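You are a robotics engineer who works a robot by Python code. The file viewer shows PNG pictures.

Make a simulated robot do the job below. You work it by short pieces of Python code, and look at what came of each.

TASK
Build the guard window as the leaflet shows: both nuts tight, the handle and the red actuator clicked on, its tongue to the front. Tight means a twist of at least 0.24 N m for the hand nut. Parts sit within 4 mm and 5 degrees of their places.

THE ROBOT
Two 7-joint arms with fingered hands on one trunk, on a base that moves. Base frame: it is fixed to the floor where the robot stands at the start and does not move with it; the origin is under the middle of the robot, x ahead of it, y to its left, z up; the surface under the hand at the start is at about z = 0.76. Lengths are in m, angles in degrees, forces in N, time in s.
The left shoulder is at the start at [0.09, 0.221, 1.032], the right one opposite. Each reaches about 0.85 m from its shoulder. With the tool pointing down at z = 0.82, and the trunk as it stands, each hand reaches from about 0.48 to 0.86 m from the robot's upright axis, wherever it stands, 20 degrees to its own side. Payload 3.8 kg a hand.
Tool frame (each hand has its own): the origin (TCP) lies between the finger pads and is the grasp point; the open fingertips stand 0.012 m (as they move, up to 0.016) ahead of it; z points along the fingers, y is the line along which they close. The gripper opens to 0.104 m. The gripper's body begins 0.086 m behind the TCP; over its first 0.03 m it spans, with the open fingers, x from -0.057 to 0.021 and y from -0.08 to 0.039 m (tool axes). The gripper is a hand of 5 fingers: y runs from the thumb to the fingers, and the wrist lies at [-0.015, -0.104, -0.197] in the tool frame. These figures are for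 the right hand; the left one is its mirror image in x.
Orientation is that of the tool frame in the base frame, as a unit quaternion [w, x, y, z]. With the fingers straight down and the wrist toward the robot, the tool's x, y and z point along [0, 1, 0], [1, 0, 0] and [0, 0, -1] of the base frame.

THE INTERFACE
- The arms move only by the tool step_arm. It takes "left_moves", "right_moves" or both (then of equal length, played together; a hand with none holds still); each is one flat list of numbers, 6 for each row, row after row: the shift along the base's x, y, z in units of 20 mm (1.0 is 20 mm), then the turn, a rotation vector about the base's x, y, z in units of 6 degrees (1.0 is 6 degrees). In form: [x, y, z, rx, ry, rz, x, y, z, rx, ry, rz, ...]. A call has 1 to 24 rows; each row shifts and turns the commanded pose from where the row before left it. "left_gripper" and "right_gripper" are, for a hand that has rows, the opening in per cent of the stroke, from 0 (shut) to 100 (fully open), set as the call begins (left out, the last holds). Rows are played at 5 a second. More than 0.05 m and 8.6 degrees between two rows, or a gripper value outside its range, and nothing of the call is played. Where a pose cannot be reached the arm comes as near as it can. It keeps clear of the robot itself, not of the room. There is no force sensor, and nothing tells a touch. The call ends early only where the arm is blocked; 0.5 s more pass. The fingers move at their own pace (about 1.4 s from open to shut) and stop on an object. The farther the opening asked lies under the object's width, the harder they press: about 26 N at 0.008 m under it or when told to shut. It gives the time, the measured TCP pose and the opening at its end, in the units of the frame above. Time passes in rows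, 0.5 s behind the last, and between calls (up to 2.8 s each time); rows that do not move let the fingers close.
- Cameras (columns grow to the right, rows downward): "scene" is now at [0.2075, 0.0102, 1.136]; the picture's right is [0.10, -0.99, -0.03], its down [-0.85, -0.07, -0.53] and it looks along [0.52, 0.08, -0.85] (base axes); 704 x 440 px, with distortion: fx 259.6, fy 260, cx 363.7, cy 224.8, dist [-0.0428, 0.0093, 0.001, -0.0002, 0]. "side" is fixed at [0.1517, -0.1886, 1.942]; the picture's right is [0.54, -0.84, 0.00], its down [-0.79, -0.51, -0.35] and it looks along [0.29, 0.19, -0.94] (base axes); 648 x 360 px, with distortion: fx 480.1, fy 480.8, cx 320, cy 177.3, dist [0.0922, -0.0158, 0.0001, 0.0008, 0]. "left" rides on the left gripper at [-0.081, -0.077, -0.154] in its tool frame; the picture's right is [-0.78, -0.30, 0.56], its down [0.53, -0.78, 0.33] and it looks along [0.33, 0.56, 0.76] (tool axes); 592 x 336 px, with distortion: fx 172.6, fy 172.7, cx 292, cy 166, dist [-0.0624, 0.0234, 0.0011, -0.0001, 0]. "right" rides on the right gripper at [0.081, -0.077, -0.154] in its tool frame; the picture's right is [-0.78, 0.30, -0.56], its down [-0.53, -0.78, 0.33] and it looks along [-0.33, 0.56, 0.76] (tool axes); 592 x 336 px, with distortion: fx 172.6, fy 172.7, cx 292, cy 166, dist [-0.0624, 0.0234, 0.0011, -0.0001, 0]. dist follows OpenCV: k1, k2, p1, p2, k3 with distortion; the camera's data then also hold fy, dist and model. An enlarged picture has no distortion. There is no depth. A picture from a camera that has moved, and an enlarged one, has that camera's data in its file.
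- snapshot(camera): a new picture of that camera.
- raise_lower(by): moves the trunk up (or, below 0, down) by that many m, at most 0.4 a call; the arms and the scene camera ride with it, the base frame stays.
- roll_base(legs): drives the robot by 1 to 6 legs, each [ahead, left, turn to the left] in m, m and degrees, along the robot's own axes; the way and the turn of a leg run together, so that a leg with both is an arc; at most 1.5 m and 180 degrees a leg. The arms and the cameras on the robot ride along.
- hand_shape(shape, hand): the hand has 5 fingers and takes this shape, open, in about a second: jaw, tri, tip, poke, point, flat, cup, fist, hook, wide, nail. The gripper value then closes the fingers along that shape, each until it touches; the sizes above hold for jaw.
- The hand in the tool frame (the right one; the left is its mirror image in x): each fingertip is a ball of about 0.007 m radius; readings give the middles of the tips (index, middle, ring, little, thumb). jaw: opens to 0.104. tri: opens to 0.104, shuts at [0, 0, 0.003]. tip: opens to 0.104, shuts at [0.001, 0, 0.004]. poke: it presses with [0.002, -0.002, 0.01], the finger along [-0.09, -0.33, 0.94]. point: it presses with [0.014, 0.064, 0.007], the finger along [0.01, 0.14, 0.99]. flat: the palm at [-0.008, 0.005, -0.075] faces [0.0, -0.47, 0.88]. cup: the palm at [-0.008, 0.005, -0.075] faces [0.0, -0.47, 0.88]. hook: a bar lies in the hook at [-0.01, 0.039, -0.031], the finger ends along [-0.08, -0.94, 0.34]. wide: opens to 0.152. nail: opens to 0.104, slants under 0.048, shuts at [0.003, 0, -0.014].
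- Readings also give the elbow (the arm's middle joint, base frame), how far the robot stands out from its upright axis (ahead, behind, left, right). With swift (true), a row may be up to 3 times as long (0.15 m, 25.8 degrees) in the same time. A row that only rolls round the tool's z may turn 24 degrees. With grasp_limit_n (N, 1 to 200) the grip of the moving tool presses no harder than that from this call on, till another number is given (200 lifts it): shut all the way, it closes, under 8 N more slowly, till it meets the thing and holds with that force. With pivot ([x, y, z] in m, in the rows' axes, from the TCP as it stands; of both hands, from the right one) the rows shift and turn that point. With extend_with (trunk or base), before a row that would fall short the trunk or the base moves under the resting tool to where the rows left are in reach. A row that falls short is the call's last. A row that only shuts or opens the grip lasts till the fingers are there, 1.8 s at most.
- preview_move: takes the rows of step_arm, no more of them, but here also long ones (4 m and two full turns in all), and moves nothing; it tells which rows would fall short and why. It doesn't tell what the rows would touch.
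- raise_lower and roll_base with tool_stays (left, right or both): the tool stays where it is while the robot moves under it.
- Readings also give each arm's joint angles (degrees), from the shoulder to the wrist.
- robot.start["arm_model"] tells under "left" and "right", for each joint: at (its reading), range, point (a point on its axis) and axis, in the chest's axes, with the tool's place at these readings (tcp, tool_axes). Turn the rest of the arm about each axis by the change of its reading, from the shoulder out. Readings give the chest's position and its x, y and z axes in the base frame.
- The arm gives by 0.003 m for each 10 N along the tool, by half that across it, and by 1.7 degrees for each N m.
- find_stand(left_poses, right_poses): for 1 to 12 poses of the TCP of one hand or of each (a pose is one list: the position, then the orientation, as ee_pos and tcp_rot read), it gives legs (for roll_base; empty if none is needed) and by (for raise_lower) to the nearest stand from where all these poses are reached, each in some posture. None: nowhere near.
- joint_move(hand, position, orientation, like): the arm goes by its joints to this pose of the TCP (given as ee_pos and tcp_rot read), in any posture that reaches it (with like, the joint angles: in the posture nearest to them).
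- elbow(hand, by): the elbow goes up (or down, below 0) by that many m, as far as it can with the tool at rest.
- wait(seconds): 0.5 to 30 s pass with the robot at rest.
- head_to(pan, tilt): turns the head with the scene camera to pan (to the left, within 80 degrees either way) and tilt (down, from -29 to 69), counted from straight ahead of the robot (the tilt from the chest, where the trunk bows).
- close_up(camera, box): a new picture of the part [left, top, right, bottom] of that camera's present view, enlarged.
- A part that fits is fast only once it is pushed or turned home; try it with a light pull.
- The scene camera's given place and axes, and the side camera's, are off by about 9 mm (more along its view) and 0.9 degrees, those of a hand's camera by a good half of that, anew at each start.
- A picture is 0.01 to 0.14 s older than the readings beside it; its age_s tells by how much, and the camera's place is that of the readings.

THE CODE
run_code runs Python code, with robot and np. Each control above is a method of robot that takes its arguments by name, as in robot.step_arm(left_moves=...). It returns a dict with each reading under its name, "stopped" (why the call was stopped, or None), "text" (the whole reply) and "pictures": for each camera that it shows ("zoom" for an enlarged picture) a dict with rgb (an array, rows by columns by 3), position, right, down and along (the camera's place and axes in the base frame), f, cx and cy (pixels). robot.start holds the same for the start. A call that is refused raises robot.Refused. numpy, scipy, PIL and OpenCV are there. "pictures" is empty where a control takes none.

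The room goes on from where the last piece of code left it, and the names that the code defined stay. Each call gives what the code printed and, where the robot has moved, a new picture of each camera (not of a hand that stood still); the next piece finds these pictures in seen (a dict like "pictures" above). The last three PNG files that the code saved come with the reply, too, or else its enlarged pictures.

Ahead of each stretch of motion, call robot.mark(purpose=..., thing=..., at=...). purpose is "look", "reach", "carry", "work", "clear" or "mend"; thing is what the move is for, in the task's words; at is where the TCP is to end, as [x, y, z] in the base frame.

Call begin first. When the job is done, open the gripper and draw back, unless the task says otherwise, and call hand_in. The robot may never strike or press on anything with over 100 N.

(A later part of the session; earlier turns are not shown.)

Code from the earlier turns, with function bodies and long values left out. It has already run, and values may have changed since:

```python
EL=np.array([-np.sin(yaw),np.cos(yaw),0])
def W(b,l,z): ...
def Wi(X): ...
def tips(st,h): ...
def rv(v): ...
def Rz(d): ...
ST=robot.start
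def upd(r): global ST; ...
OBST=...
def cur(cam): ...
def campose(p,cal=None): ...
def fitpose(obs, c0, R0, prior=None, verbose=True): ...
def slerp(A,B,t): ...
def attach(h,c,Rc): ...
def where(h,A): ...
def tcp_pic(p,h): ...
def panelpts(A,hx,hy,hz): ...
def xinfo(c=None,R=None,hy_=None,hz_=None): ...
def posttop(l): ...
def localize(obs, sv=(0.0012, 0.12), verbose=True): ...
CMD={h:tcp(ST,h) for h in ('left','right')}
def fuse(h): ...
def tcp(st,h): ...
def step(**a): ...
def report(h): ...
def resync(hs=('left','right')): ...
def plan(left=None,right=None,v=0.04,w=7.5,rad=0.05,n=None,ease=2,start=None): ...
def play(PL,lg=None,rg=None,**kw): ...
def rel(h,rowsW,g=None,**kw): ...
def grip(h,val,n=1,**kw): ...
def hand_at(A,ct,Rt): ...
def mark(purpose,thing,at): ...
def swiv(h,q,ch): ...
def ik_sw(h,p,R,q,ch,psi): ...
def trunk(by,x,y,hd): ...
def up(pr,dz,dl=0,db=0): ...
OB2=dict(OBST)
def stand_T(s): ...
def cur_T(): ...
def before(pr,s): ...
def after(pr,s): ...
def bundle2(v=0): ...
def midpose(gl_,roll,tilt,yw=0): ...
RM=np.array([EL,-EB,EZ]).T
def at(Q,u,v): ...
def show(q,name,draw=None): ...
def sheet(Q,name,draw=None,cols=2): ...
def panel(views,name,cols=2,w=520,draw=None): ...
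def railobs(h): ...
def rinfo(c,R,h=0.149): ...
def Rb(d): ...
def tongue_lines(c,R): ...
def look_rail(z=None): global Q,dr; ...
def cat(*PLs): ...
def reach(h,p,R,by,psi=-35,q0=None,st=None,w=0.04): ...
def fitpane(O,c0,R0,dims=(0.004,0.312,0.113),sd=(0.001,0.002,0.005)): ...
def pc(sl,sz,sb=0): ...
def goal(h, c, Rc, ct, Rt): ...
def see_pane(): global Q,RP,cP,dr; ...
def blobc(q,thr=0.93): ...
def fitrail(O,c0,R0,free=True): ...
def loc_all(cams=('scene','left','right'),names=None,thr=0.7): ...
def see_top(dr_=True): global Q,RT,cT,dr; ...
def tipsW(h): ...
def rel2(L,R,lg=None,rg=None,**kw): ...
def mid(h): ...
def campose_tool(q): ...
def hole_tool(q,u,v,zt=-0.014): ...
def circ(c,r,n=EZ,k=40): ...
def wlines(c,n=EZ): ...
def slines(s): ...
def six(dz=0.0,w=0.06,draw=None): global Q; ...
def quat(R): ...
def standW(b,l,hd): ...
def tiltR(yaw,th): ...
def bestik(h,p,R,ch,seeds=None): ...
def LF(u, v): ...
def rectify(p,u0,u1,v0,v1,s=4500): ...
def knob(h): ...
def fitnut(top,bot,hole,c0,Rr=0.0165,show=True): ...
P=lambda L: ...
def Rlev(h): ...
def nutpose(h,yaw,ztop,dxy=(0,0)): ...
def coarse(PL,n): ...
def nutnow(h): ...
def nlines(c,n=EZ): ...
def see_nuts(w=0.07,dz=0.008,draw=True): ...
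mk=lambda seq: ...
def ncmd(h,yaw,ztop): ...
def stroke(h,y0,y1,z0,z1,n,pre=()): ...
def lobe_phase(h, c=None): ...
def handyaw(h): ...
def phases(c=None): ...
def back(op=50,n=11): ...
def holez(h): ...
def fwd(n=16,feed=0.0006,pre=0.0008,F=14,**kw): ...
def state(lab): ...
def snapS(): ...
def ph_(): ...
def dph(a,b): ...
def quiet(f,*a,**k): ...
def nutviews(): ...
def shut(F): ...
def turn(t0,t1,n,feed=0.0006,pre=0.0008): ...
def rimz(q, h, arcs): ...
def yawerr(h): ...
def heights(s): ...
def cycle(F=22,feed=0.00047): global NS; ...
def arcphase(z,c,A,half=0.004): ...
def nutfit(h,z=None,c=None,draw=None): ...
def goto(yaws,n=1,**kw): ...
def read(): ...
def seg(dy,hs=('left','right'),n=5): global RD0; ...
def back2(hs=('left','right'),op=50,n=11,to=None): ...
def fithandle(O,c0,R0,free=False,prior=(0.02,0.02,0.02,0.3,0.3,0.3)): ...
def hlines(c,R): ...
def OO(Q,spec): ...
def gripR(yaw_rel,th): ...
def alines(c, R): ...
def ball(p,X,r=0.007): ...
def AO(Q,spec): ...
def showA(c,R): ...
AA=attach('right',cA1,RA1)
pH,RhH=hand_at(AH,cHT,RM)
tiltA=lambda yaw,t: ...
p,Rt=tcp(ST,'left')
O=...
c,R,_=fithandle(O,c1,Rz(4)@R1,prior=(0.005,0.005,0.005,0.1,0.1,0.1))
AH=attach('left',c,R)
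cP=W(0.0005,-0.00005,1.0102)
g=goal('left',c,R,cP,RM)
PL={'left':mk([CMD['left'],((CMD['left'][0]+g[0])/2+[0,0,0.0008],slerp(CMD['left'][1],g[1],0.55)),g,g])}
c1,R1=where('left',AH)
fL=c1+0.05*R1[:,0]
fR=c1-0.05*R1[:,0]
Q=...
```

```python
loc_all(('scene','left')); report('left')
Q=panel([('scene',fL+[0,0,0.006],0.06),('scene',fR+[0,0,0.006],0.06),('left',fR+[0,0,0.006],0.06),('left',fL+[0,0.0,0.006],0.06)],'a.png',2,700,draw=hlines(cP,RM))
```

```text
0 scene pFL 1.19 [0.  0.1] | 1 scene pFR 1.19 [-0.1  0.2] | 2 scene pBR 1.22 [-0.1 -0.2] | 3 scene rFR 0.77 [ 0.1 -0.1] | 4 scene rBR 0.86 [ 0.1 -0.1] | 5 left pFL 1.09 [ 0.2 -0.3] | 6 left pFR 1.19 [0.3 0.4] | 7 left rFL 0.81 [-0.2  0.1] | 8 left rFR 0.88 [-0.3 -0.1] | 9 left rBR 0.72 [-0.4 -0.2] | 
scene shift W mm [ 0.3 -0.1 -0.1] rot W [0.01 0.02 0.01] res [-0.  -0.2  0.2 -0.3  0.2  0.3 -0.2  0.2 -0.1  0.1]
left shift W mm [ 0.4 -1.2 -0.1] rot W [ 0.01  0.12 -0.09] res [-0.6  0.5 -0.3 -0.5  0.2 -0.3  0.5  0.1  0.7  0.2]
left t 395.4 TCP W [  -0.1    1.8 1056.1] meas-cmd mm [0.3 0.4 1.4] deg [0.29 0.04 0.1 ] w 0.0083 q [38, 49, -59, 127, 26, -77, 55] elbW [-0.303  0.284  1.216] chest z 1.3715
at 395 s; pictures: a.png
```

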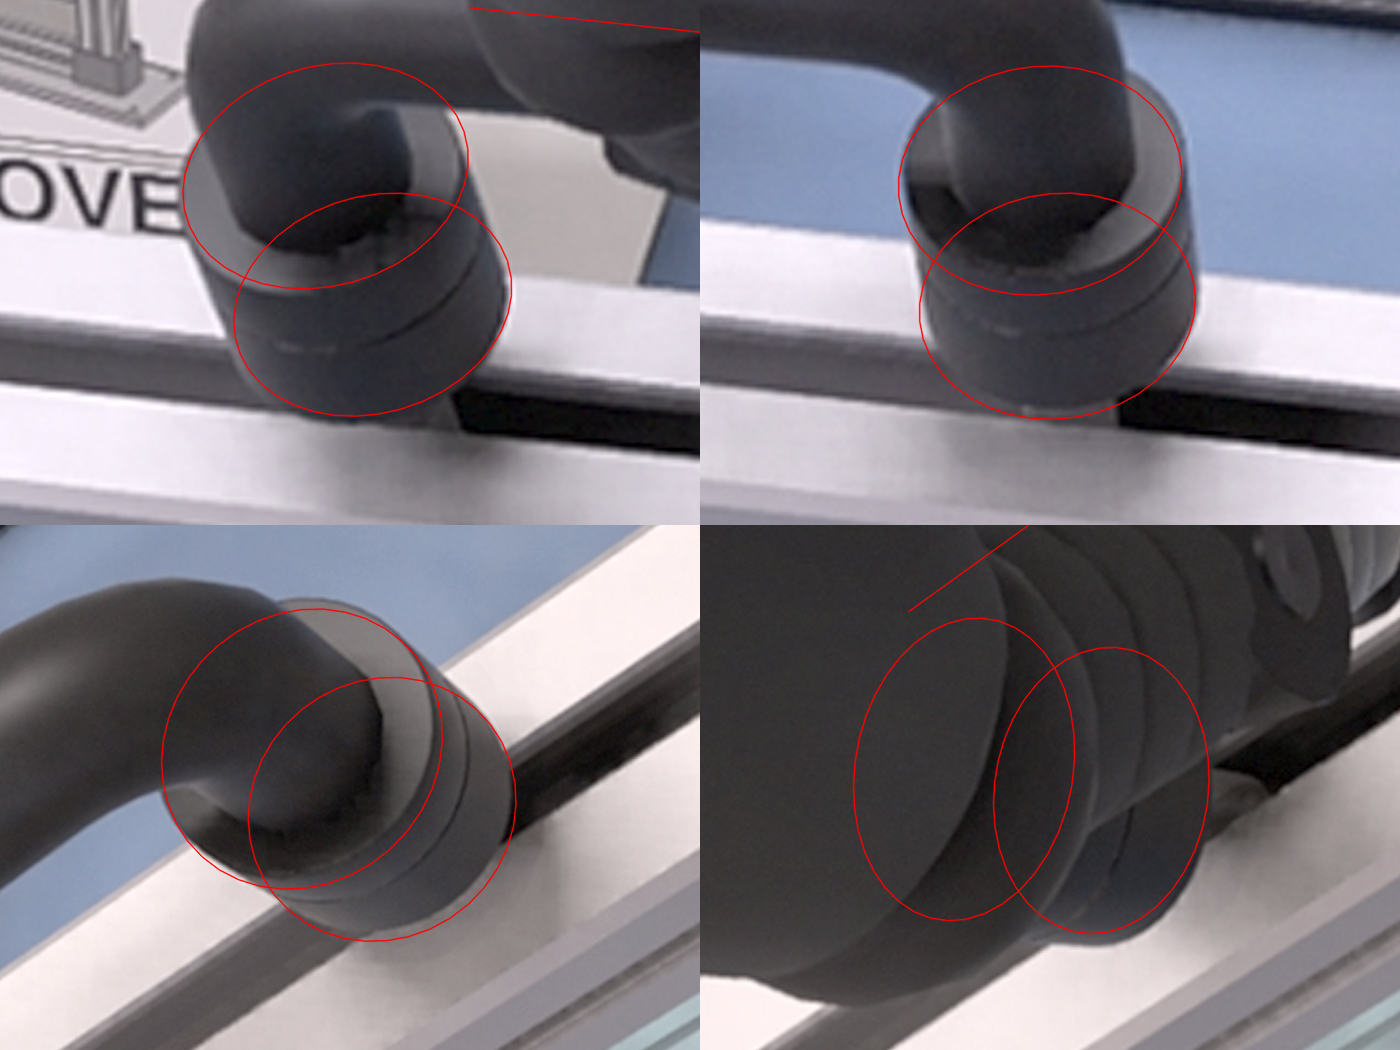

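```python
r=rel('left',[[-0.1,0,-0.3,0,0,-0.9],[0,0,-1.2],[0,0,-2],[0,0,-2],[0,0,-2]])
loc_all(('scene','left'))
Q=panel([('scene',fL+[0,0,0.0],0.06),('scene',fR+[0,0,0.0],0.06),('left',fR+[0,0,0.0],0.06),('left',c1+[0,0.02,0.02],0.1)],'a.png',2,700,draw=hlines(cP-[0,0,0.0075],RM))
```

```text
left t 396.9 TCP W [  -0.1    1.5 1052.4] meas-cmd mm [0.4 0.2 5.1] deg [ 0.29 -0.26  0.14] w 0.0068 q [38, 49, -59, 126, 25, -75, 54] elbW [-0.309  0.284  1.213] chest z 1.3718
0 scene pFL 1.15 [0.2 0.1] | 1 scene pFR 1.27 [0.  0.4] | 2 scene pBR 1.17 [ 0.1 -0. ] | 3 scene rFR 0.83 [0.3 0. ] | 4 scene rBR 0.79 [ 0.3 -0. ] | 5 left pFL 1.07 [-0.1 -0.5] | 6 left pFR 1.19 [-7.7 -1.6] | 7 left rFL 0.78 [-2.   1.4] | 8 left rFR 0.91 [-3.5  1.2] | 9 left rBR 0.74 [-3.3  1.7] | 
scene shift W mm [ 0.2 -0.1  0. ] rot W [0.01 0.01 0.01] res [-0.1 -0.1  0.2 -0.3  0.1  0.3 -0.2  0.  -0.   0.1]
left shift W mm [-0.7 -0.8  1. ] rot W [ 0.02  0.05 -0.17] res [-0.4  0.2  0.   0.  -0.1 -0.4  0.4  0.2  0.2 -0.2]
at 397 s; pictures: scene, left, side, a.png
```

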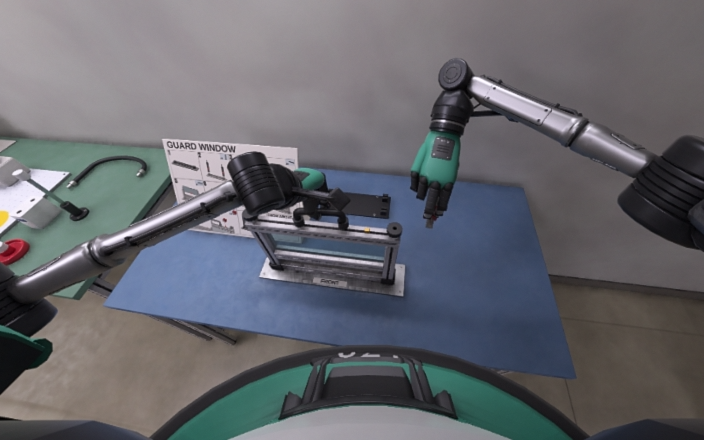

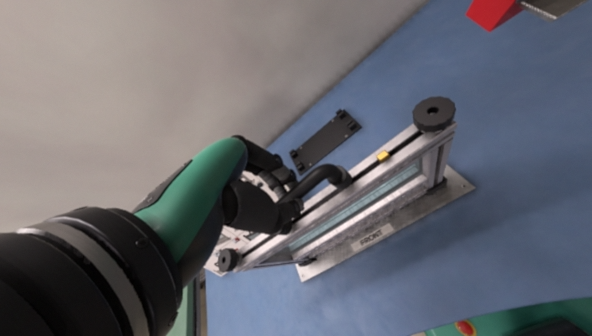

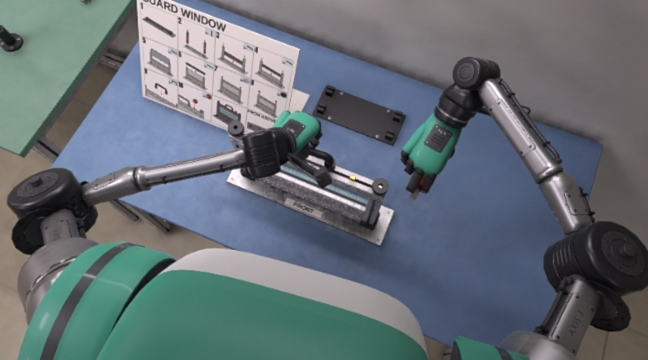

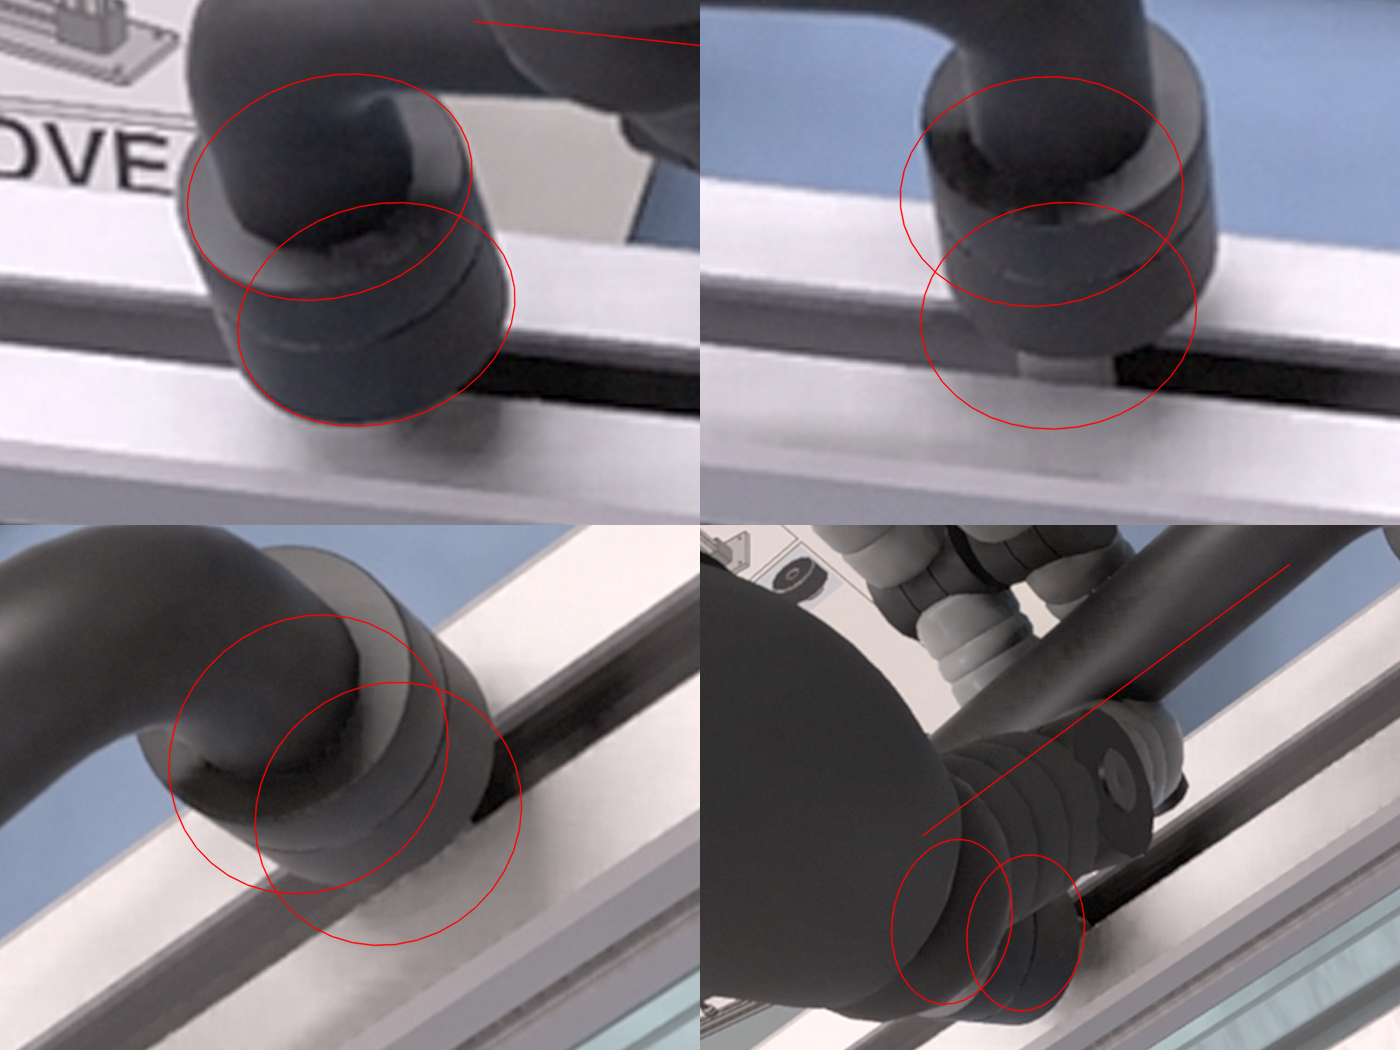

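```python
p,Rt=tcp(ST,'left'); print(((np.array(tips(ST,'left'))-p)@Rt*1000).round(1))
O=OO(Q,[(('ct',1),[(178,195),(212,270),(290,293),(380,268),(462,175),(440,112)]),(('cb',1),[(265,400),(345,424),(430,405),(485,358),(508,300)]),
 (('ct',-1),[(922,115),(965,198),(1055,222),(1145,195),(1203,100),(1175,38)]),(('cb',-1),[(958,300),(1005,345),(1075,358),(1155,335),(1208,285)]),
 (('ct',-1),[(140,735),(180,797),(265,823),(365,778),(411,675),(380,590),(300,546)]),(('cb',-1),[(494,750),(470,820),(420,868),(350,888)]),(('cb',1),[(1083,950),(1062,1000),(1015,1024)])])
c,R,_=fithandle(O,cP-[0,0,0.003],Rz(3)@RM,prior=(0.005,0.005,0.005,0.1,0.1,0.1))
print(((np.array(tips(ST,'left'))-c)@R*1000).round(1))
Q2=panel([('scene',c+[0,0,0.04],0.08),('left',c+[0,0,0.05],0.08),('side',c+[0,0,0.03],0.2),('right',c+[0,0,0.03],0.2)],'a.png',2,700,draw=None)
```

```text
[[ -8.8  10.5   4. ]
 [  8.7   8.6   2.7]
 [ 25.4  -3.5 -65.7]
 [ 36.2  -6.2 -70.2]
 [ -3.8  -8.7   2.2]]
feet L [  -4.    47.8 1009.1] R [   3.1  -51.9 1009.8] rot W [-0.45  2.15  4.1 ] dims [11.9 18.4  7.8 43.9 49.8] res [-0.   0.4  0.2 -0.5 -0.3 -0.6 -0.1 -0.2 -0.1 -0.3 -0.2 -0.2 -0.1 -0.2 -0.3 -0.1  0.1 -0.3  0.2  0.2  0.   0.2 -0.4 -0.4 -0.1  0.2  0.  -0.3 -0.
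 -0.  -0.   0.1  0.   0.8  0.1 -0.8]
[[ -8.   -8.8  39.8]
 [  9.6  -9.5  41.6]
 [ 26.5   5.2 109.4]
 [ 37.5   6.5 114. ]
 [ -0.1   9.5  40.4]]
at 397 s; pictures: a.png
```

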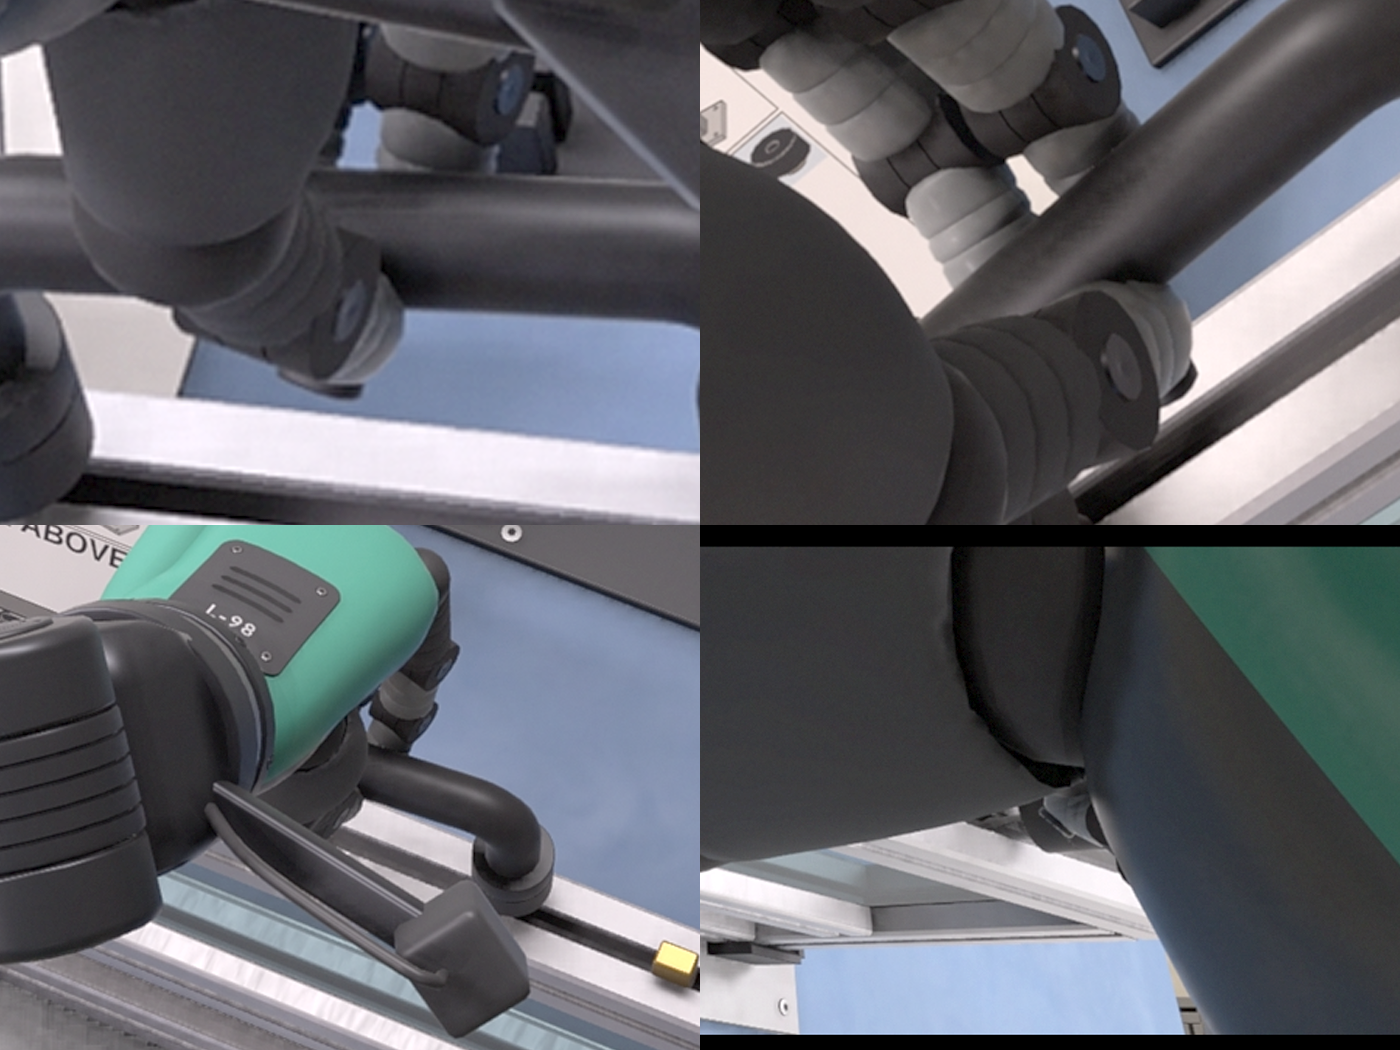

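```python
pl=cur('left'); ps=cur('scene')
tp=np.array(tips(ST,'left'))[[0,1,4]]
def barsil(p,c,R,r=0.0078,hb=0.0439):
    t,_=campose(p); a=R[:,0]; m=c+R@[0,0,hb]; n=np.cross(m-t,a); n/=np.linalg.norm(n)
    return [np.array([m+s*r*n+k*0.03*a for k in (-1,1)]) for s in (1,-1)]
Qa=panel([('left',c+[0,0,0.045],0.07)],'a.png',1,900,draw=[ball(pl,t) for t in tp]+barsil(pl,c,R))
Qb=panel([('scene',c+[0,0,0.045],0.07)],'b.png',1,900,draw=[ball(ps,t) for t in tp]+barsil(ps,c,R))
```

```text
at 397 s; pictures: a.png, b.png
```

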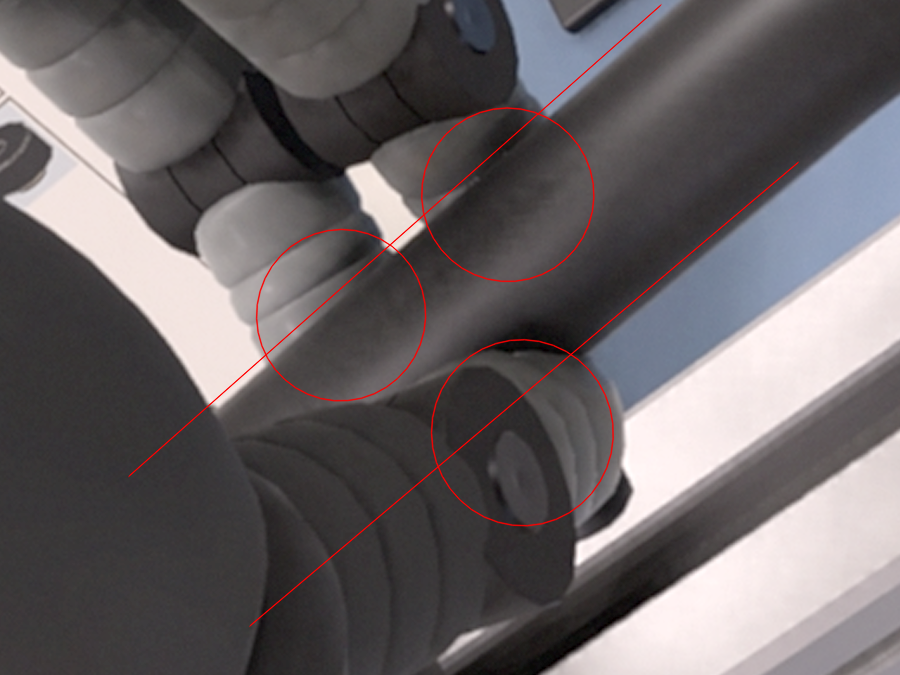

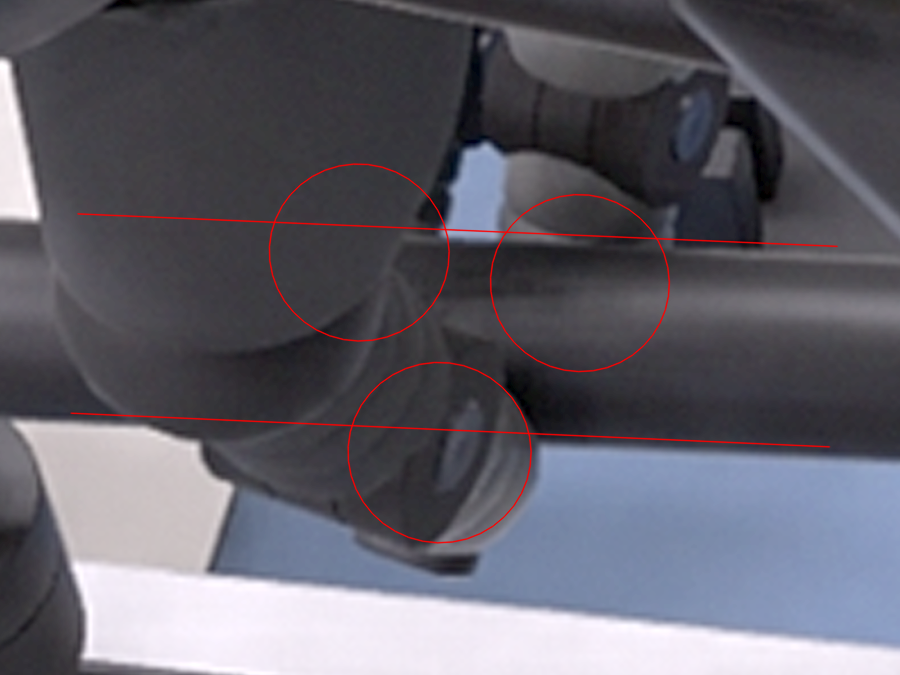

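```python
def railL(z=0.9986,b0=0.0,l0=-0.09,l1=0.09): return [np.array([W(b0+b,l,z) for l in (l0,l1)]) for b in (-0.015,-0.004,0.004,0.015)]
views=[('scene',W(0,-0.075,0.9986),0.05),('left',W(0,-0.075,0.9986),0.05),('side',W(0,-0.075,0.9986),0.05),('scene',W(0,0.02,0.9986),0.05),('left',W(0,-0.01,0.9986),0.05),('side',W(0,-0.01,0.9986),0.05)]
Q=panel(views,'a.png',3,520,draw=railL())
for cam in ('scene','left','side'):
    t,_=campose(cur(cam)); print(cam,Wi(t).round(3))
```

```text
scene [-0.319 -0.149  1.481]
left [-0.09  -0.08   1.205]
side [-0.353 -0.185  1.942]
at 397 s; pictures: a.png
```

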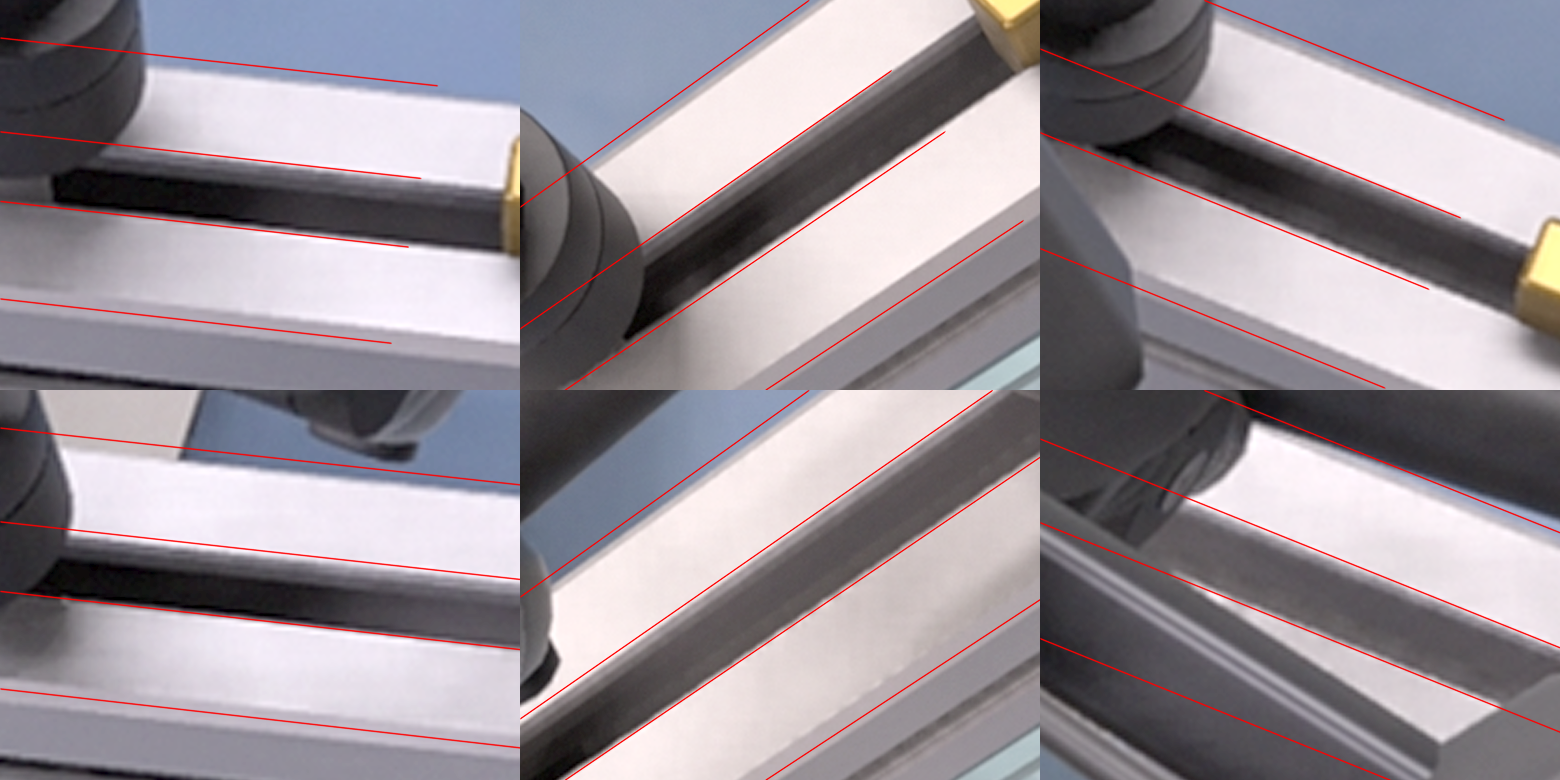

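```python
mark('mend','handle',pH+[0,0,0.016])
r=rel('left',[[0,0,4],[0,0,4],[0,0,2.5]]+[[0,0,0]]*6,g=0,grasp_limit_n=8)
p,Rt=tcp(ST,'left'); print(((np.array(tips(ST,'left'))-p)@Rt*1000).round(1))
loc_all(('scene','left'))
cP=W(-0.0001,-0.00005,1.0135); fL=cP+0.05*EL; fR=cP-0.05*EL
def hview(dr=None,z=0.006): return panel([('scene',fL+[0,0,z],0.06),('scene',fR+[0,0,z],0.06),('left',fR+[0,0,z],0.06),('side',fR+[0,0,z],0.06),('left',fL+[0,0,z],0.06),('left',cP+[0,0,0.045],0.1)],'a.png',3,520,draw=dr)
Q=hview(hlines(cP,RM))
```

```text
left t 398.8 TCP W [  -1.1    1.2 1058.2] meas-cmd mm [-0.5 -0.1  0.4] deg [0.22 0.07 0.06] w 0.0075 q [39, 50, -60, 127, 26, -76, 54] elbW [-0.308  0.287  1.219] chest z 1.373
[[ -8.3   9.8   3.9]
 [  8.6   9.4   2.8]
 [ 25.4  -3.5 -65.7]
 [ 36.2  -6.2 -70.2]
 [ -3.6  -9.4   2. ]]
0 scene pFL 1.15 [0.2 0.1] | 1 scene pFR 1.35 [-0.  -0.1] | 2 scene pBR 1.13 [-0.1 -0.3] | 3 scene rFR 0.84 [ 0.2 -0.2] | 4 scene rBR 0.83 [ 0.2 -0.1] | 5 left pFL 1.08 [ 5.1 -1.5] | 6 left pFR 1.2 [ 1.4 -0.8] | 7 left rFL 0.79 [3.1 0.9] | 8 left rFR 0.88 [2.1 0.8] | 9 left rBR 0.73 [2. 1.] | 
scene shift W mm [ 0.1 -0.1  0.1] rot W [0.01 0.01 0.  ] res [-0.  -0.3  0.2 -0.1  0.2  0.2 -0.3  0.1 -0.2  0. ]
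left shift W mm [-0.1  0.1  2. ] rot W [ 0.12  0.01 -0.06] res [-0.6  0.5 -0.1 -0.2 -0.2 -0.3  0.3 -0.1  0.3  0. ]
at 399 s; pictures: scene, left, side, a.png
```

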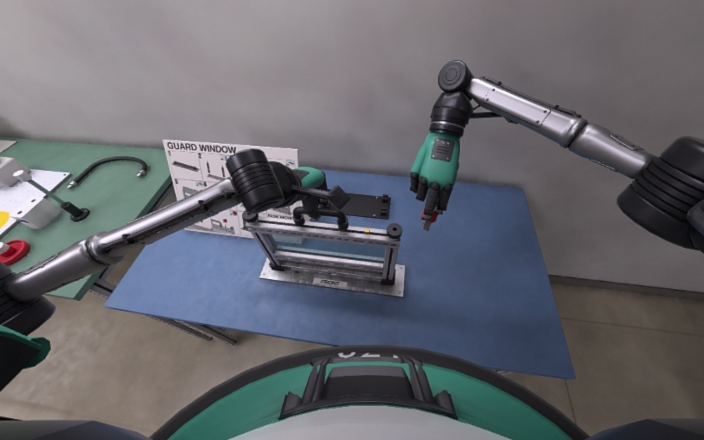

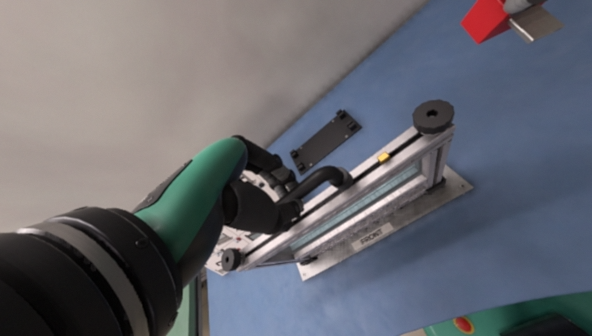

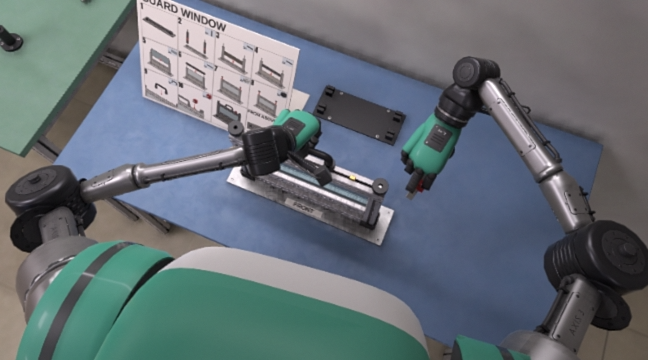

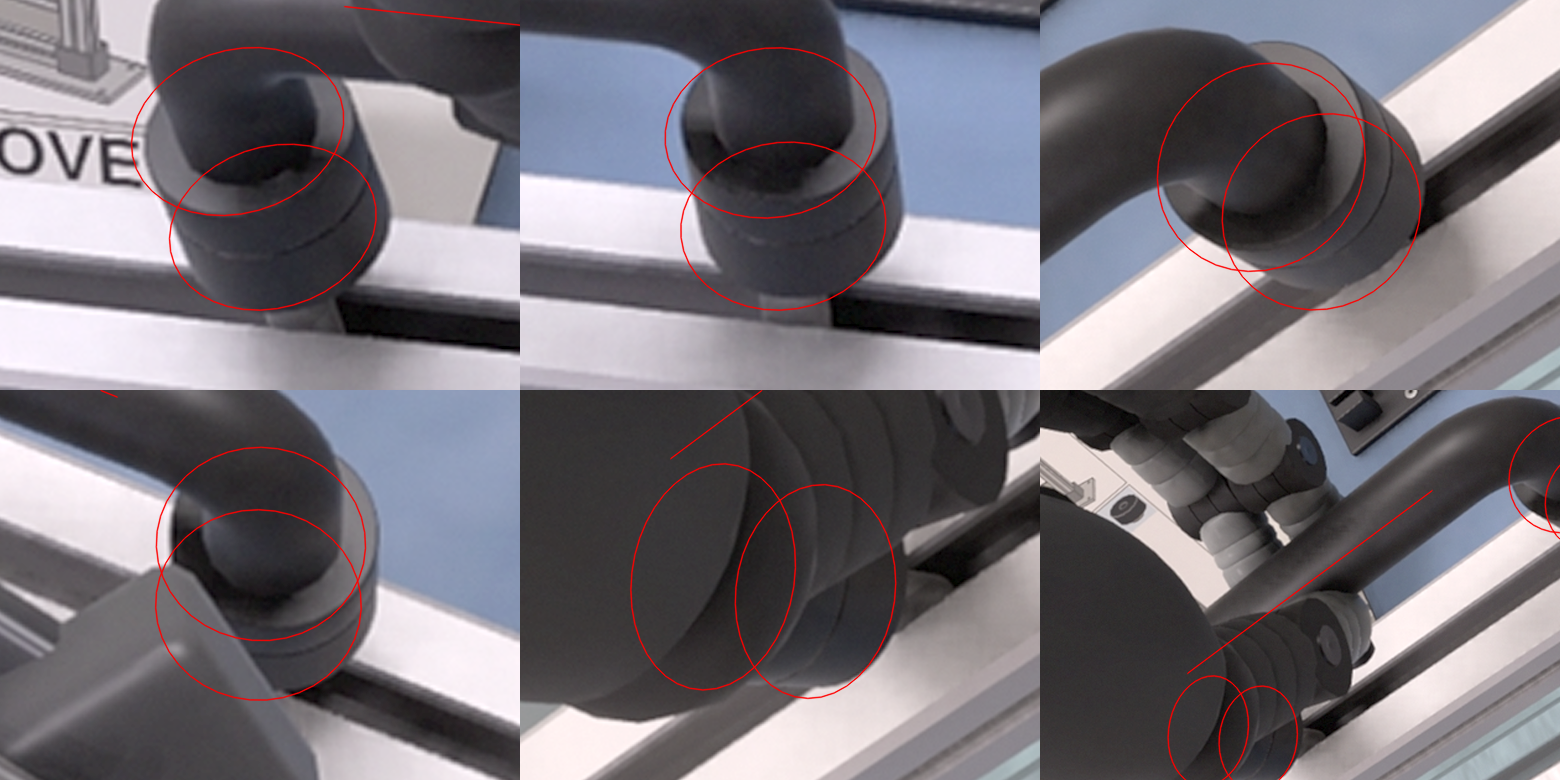

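```python
QH=Q
report('right'); p,Rt=tcp(ST,'right'); print(((np.array(tips(ST,'right'))-p)@Rt*1000).round(1))
c2,R2=where('right',AA)
Q=panel([('right',c2,0.08),('scene',c2,0.09),('side',c2,0.09),('left',c2-[0,0,0.012],0.09)],'a.png',2,700,draw=alines(c2,R2))
```

```text
right t 398.8 TCP W [  20.4 -236.2 1081.7] meas-cmd mm [ 0.4 -1.2  1.7] deg [-0.01  0.23 -0.23] w 0.0139 q [68, 32, -74, 75, 110, -110, -114] elbW [-0.092 -0.47   1.283] chest z 1.373
[[  8.8   4.6   0.4]
 [ -8.3  19.4   4.8]
 [-25.3  -3.3 -65.4]
 [-36.4  -4.9 -69.9]
 [  0.3  -7.9  -0.3]]
at 399 s; pictures: a.png
```

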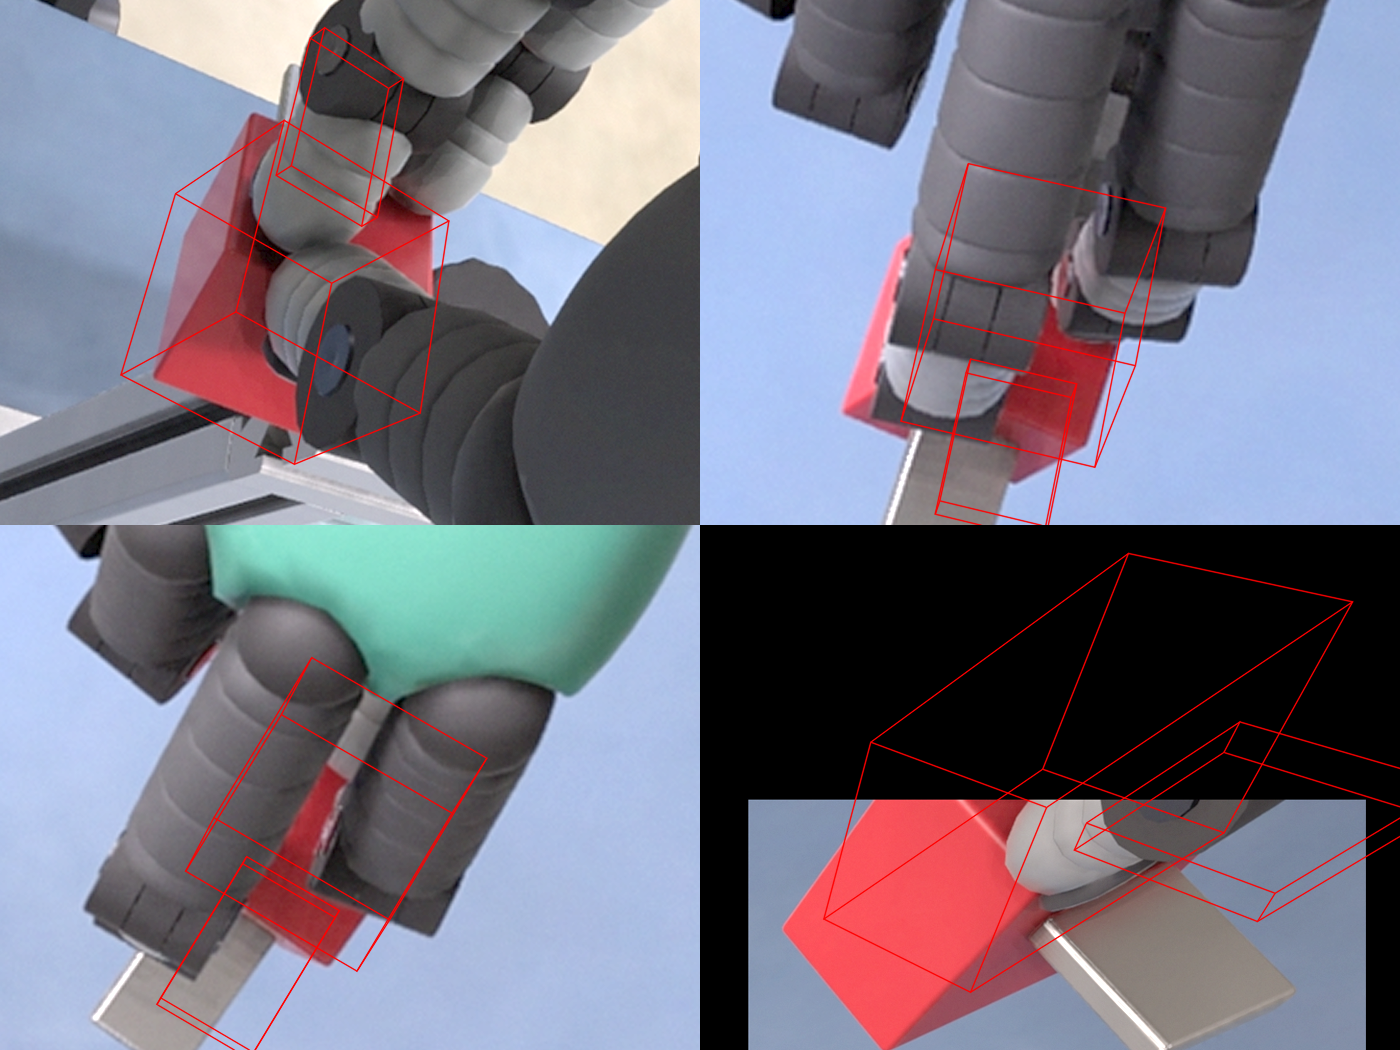

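```python
loc_all(('right',))
o1=AO(Q,[('FLT',(250,113)),('BLT',(222,245)),('FLB',(187,232)),('BLB',(153,377))])
for guess in (30,):
    R0=R2@rv([0,np.radians(guess),0])
    Qx=panel([('right',c2,0.07),('left',c2-[0,0,0.012],0.09),('scene',c2,0.07),('side',c2,0.08)],'a.png',2,760,draw=None)
```

```text
0 right pBL 0.71 [-2.7 -6.9] | 1 right pFR 1.04 [-1.  -8.2] | 2 right pBR 1.15 [-0.3 -9.5] | 
right shift W mm [2.1 0.7 0. ] rot W [ 0.07 -0.15 -0.02] res [ 0.1 -0.2  0.6  0.1 -0.5  0.4]
at 399 s; pictures: a.png
```

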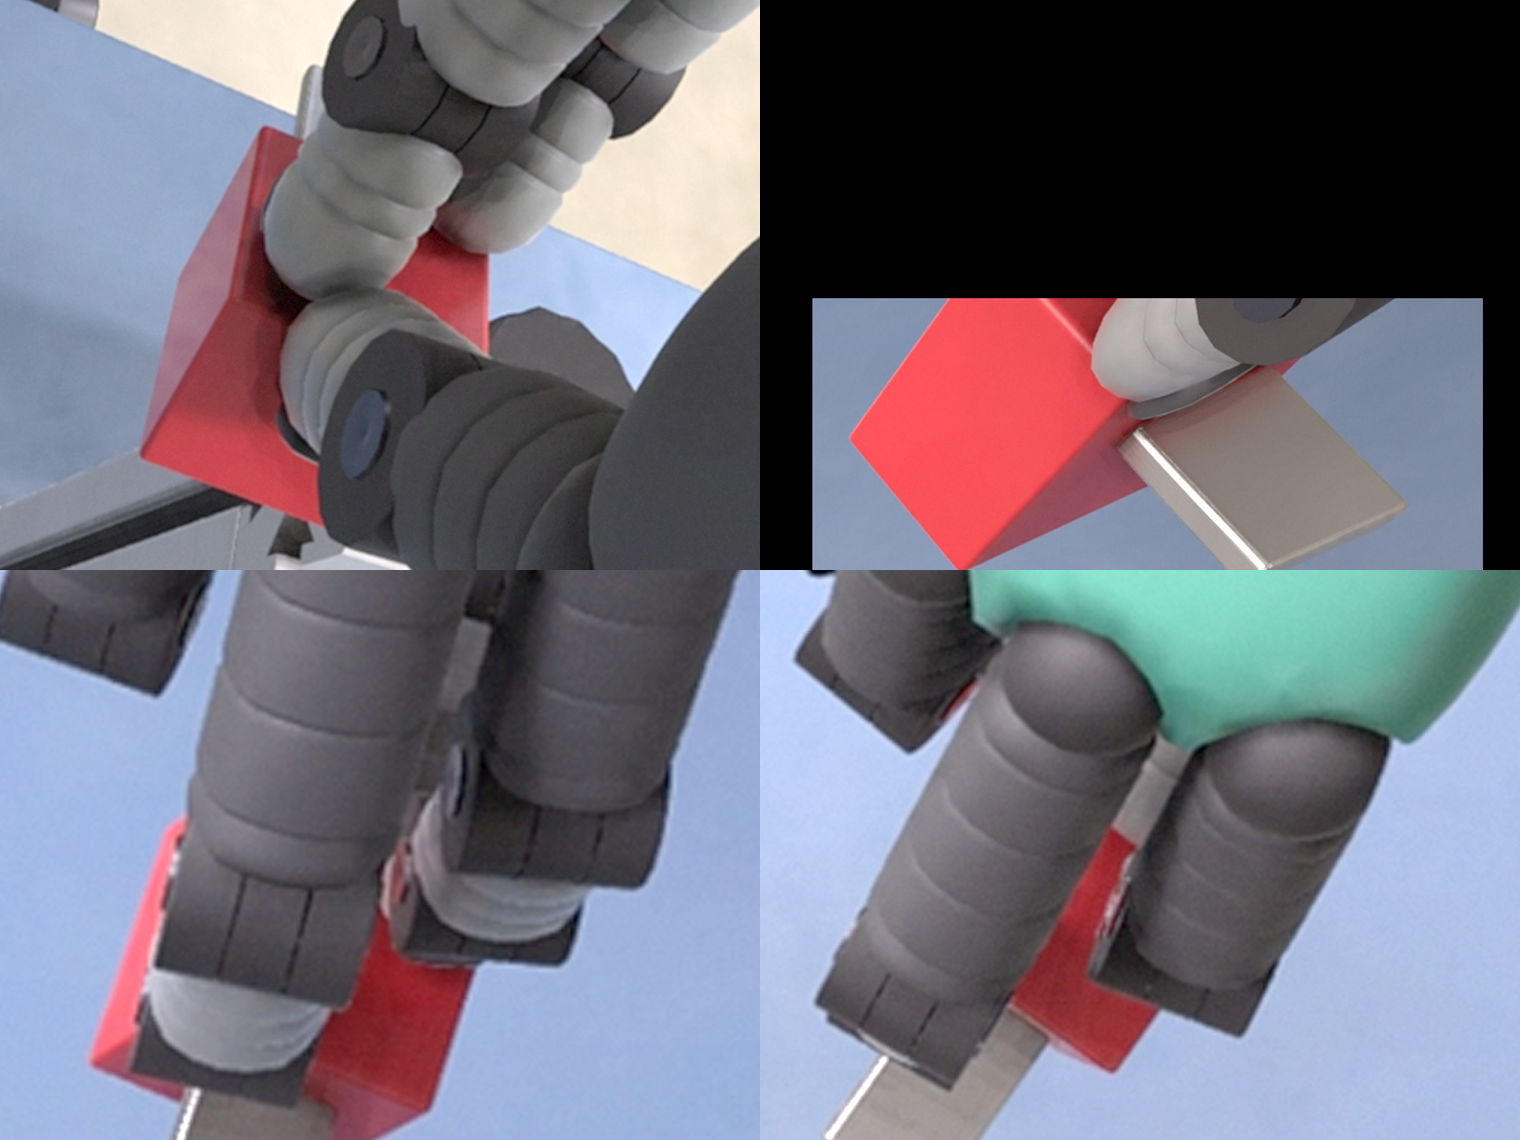

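```python
o=AO(Qx,[('FLT',(264,125)),('BLT',(233,300)),('FLB',(180,280)),('BLB',(139,455)),('BRB',(849,439)),('FRT',(1130,400)),('FRT',(89,1062)),('FLT',(430,1108)),('FLT',(1115,1073))])
c,R=fitpose(o,c2,R2@rv([0,np.radians(25),0])); showA(c,R); cA2,RA2=c,R
tp=np.array(tips(ST,'right'))[[0,1,4]]; print(((tp-c)@R*1000).round(1))
Q=panel([('right',c2,0.07),('left',c2-[0,0,0.012],0.09),('scene',c2,0.09),('side',c2,0.09)],'a.png',2,600,draw=alines(c,R))
print({k:(Wi(v[0]).round(3),v[2]) for k,v in OB2.items()}); print(list(OBST))
```

```text
d mm [-6.8842  2.9983 -6.2644] deg [10.5358  6.2034  1.6313] res mm [0.8 1.9 1.1 0.6 1.1 2.  6.4 1.6 1.3]
top W [  13.3 -232.1 1074.5] bottom W [  23.  -229.3 1052.7] yaw 167.2 tongue up -22.1 left side up -10.9
[[ -8.    9.6   6.7]
 [  7.8  -7.2   6.7]
 [-19.    1.8  -0.2]]
{'table': (array([0.12 , 0.   , 0.745]), array([0.32  , 0.65  , 0.0149])), 'wall': (array([0.526, 0.   , 1.   ]), array([0.074, 1.   , 1.   ])), 'leaflet': (array([0.159, 0.331, 0.895]), array([0.004, 0.211, 0.151])), 'rack': (array([ 0.285, -0.03 ,  0.763]), array([0.05  , 0.105 , 0.0036])), 'base': (array([-0.  ,  0.  ,  0.78]), array([0.021 , 0.186 , 0.0201])), 'dark': (array([ 0.   , -0.   ,  0.817]), array([0.004 , 0.156 , 0.0285])), 'handle': (array([-0.068,  0.445,  0.789]), array([0.0175, 0.065 , 0.0291])), 'postL': (array([-0.   ,  0.165,  0.869]), array([0.015, 0.015, 0.1  ])), 'studL': (array([-0.   ,  0.165,  0.893]), array([0.004 , 0.004 , 0.1245])), 'postR': (array([-0.   , -0.165,  0.869]), array([0.015, 0.015, 0.1  ])), 'studR': (array([-0.   , -0.165,  0.893]), array([0.004 , 0.004 , 0.1245])), 'rackL': (array([0.278, 0.058, 0.776]), array([0.038 , 0.0125, 0.0166])), 'rackR': (array([ 0.278, -0.117,  0.776]), array([0.038 , 0.0125, 0.0166])), 'mid':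 (array([0.   , 0.   , 0.851]), array([0.015, 0.15 , 0.015])), 'pane': (array([0.   , 0.   , 0.914]), array([0.003 , 0.157 , 0.0575])), 'toprail': (array([0.   , 0.   , 0.984]), array([0.016, 0.182, 0.015])), 'nutL': (array([0.   , 0.165, 1.012]), array([0.017 , 0.017 , 0.0137])), 'nutR': (array([-0.   , -0.165,  1.012]), array([0.017 , 0.017 , 0.0137])), 'handle2': (array([0.   , 0.   , 1.025]), array([0.012 , 0.06  , 0.0267]))}
['table', 'wall', 'leaflet', 'rack', 'base', 'dark', 'handle', 'postL', 'studL', 'postR', 'studR', 'rackL', 'rackR', 'mid', 'pane', 'toprail', 'nutL', 'nutR', 'handle2']
at 399 s; pictures: a.png
```

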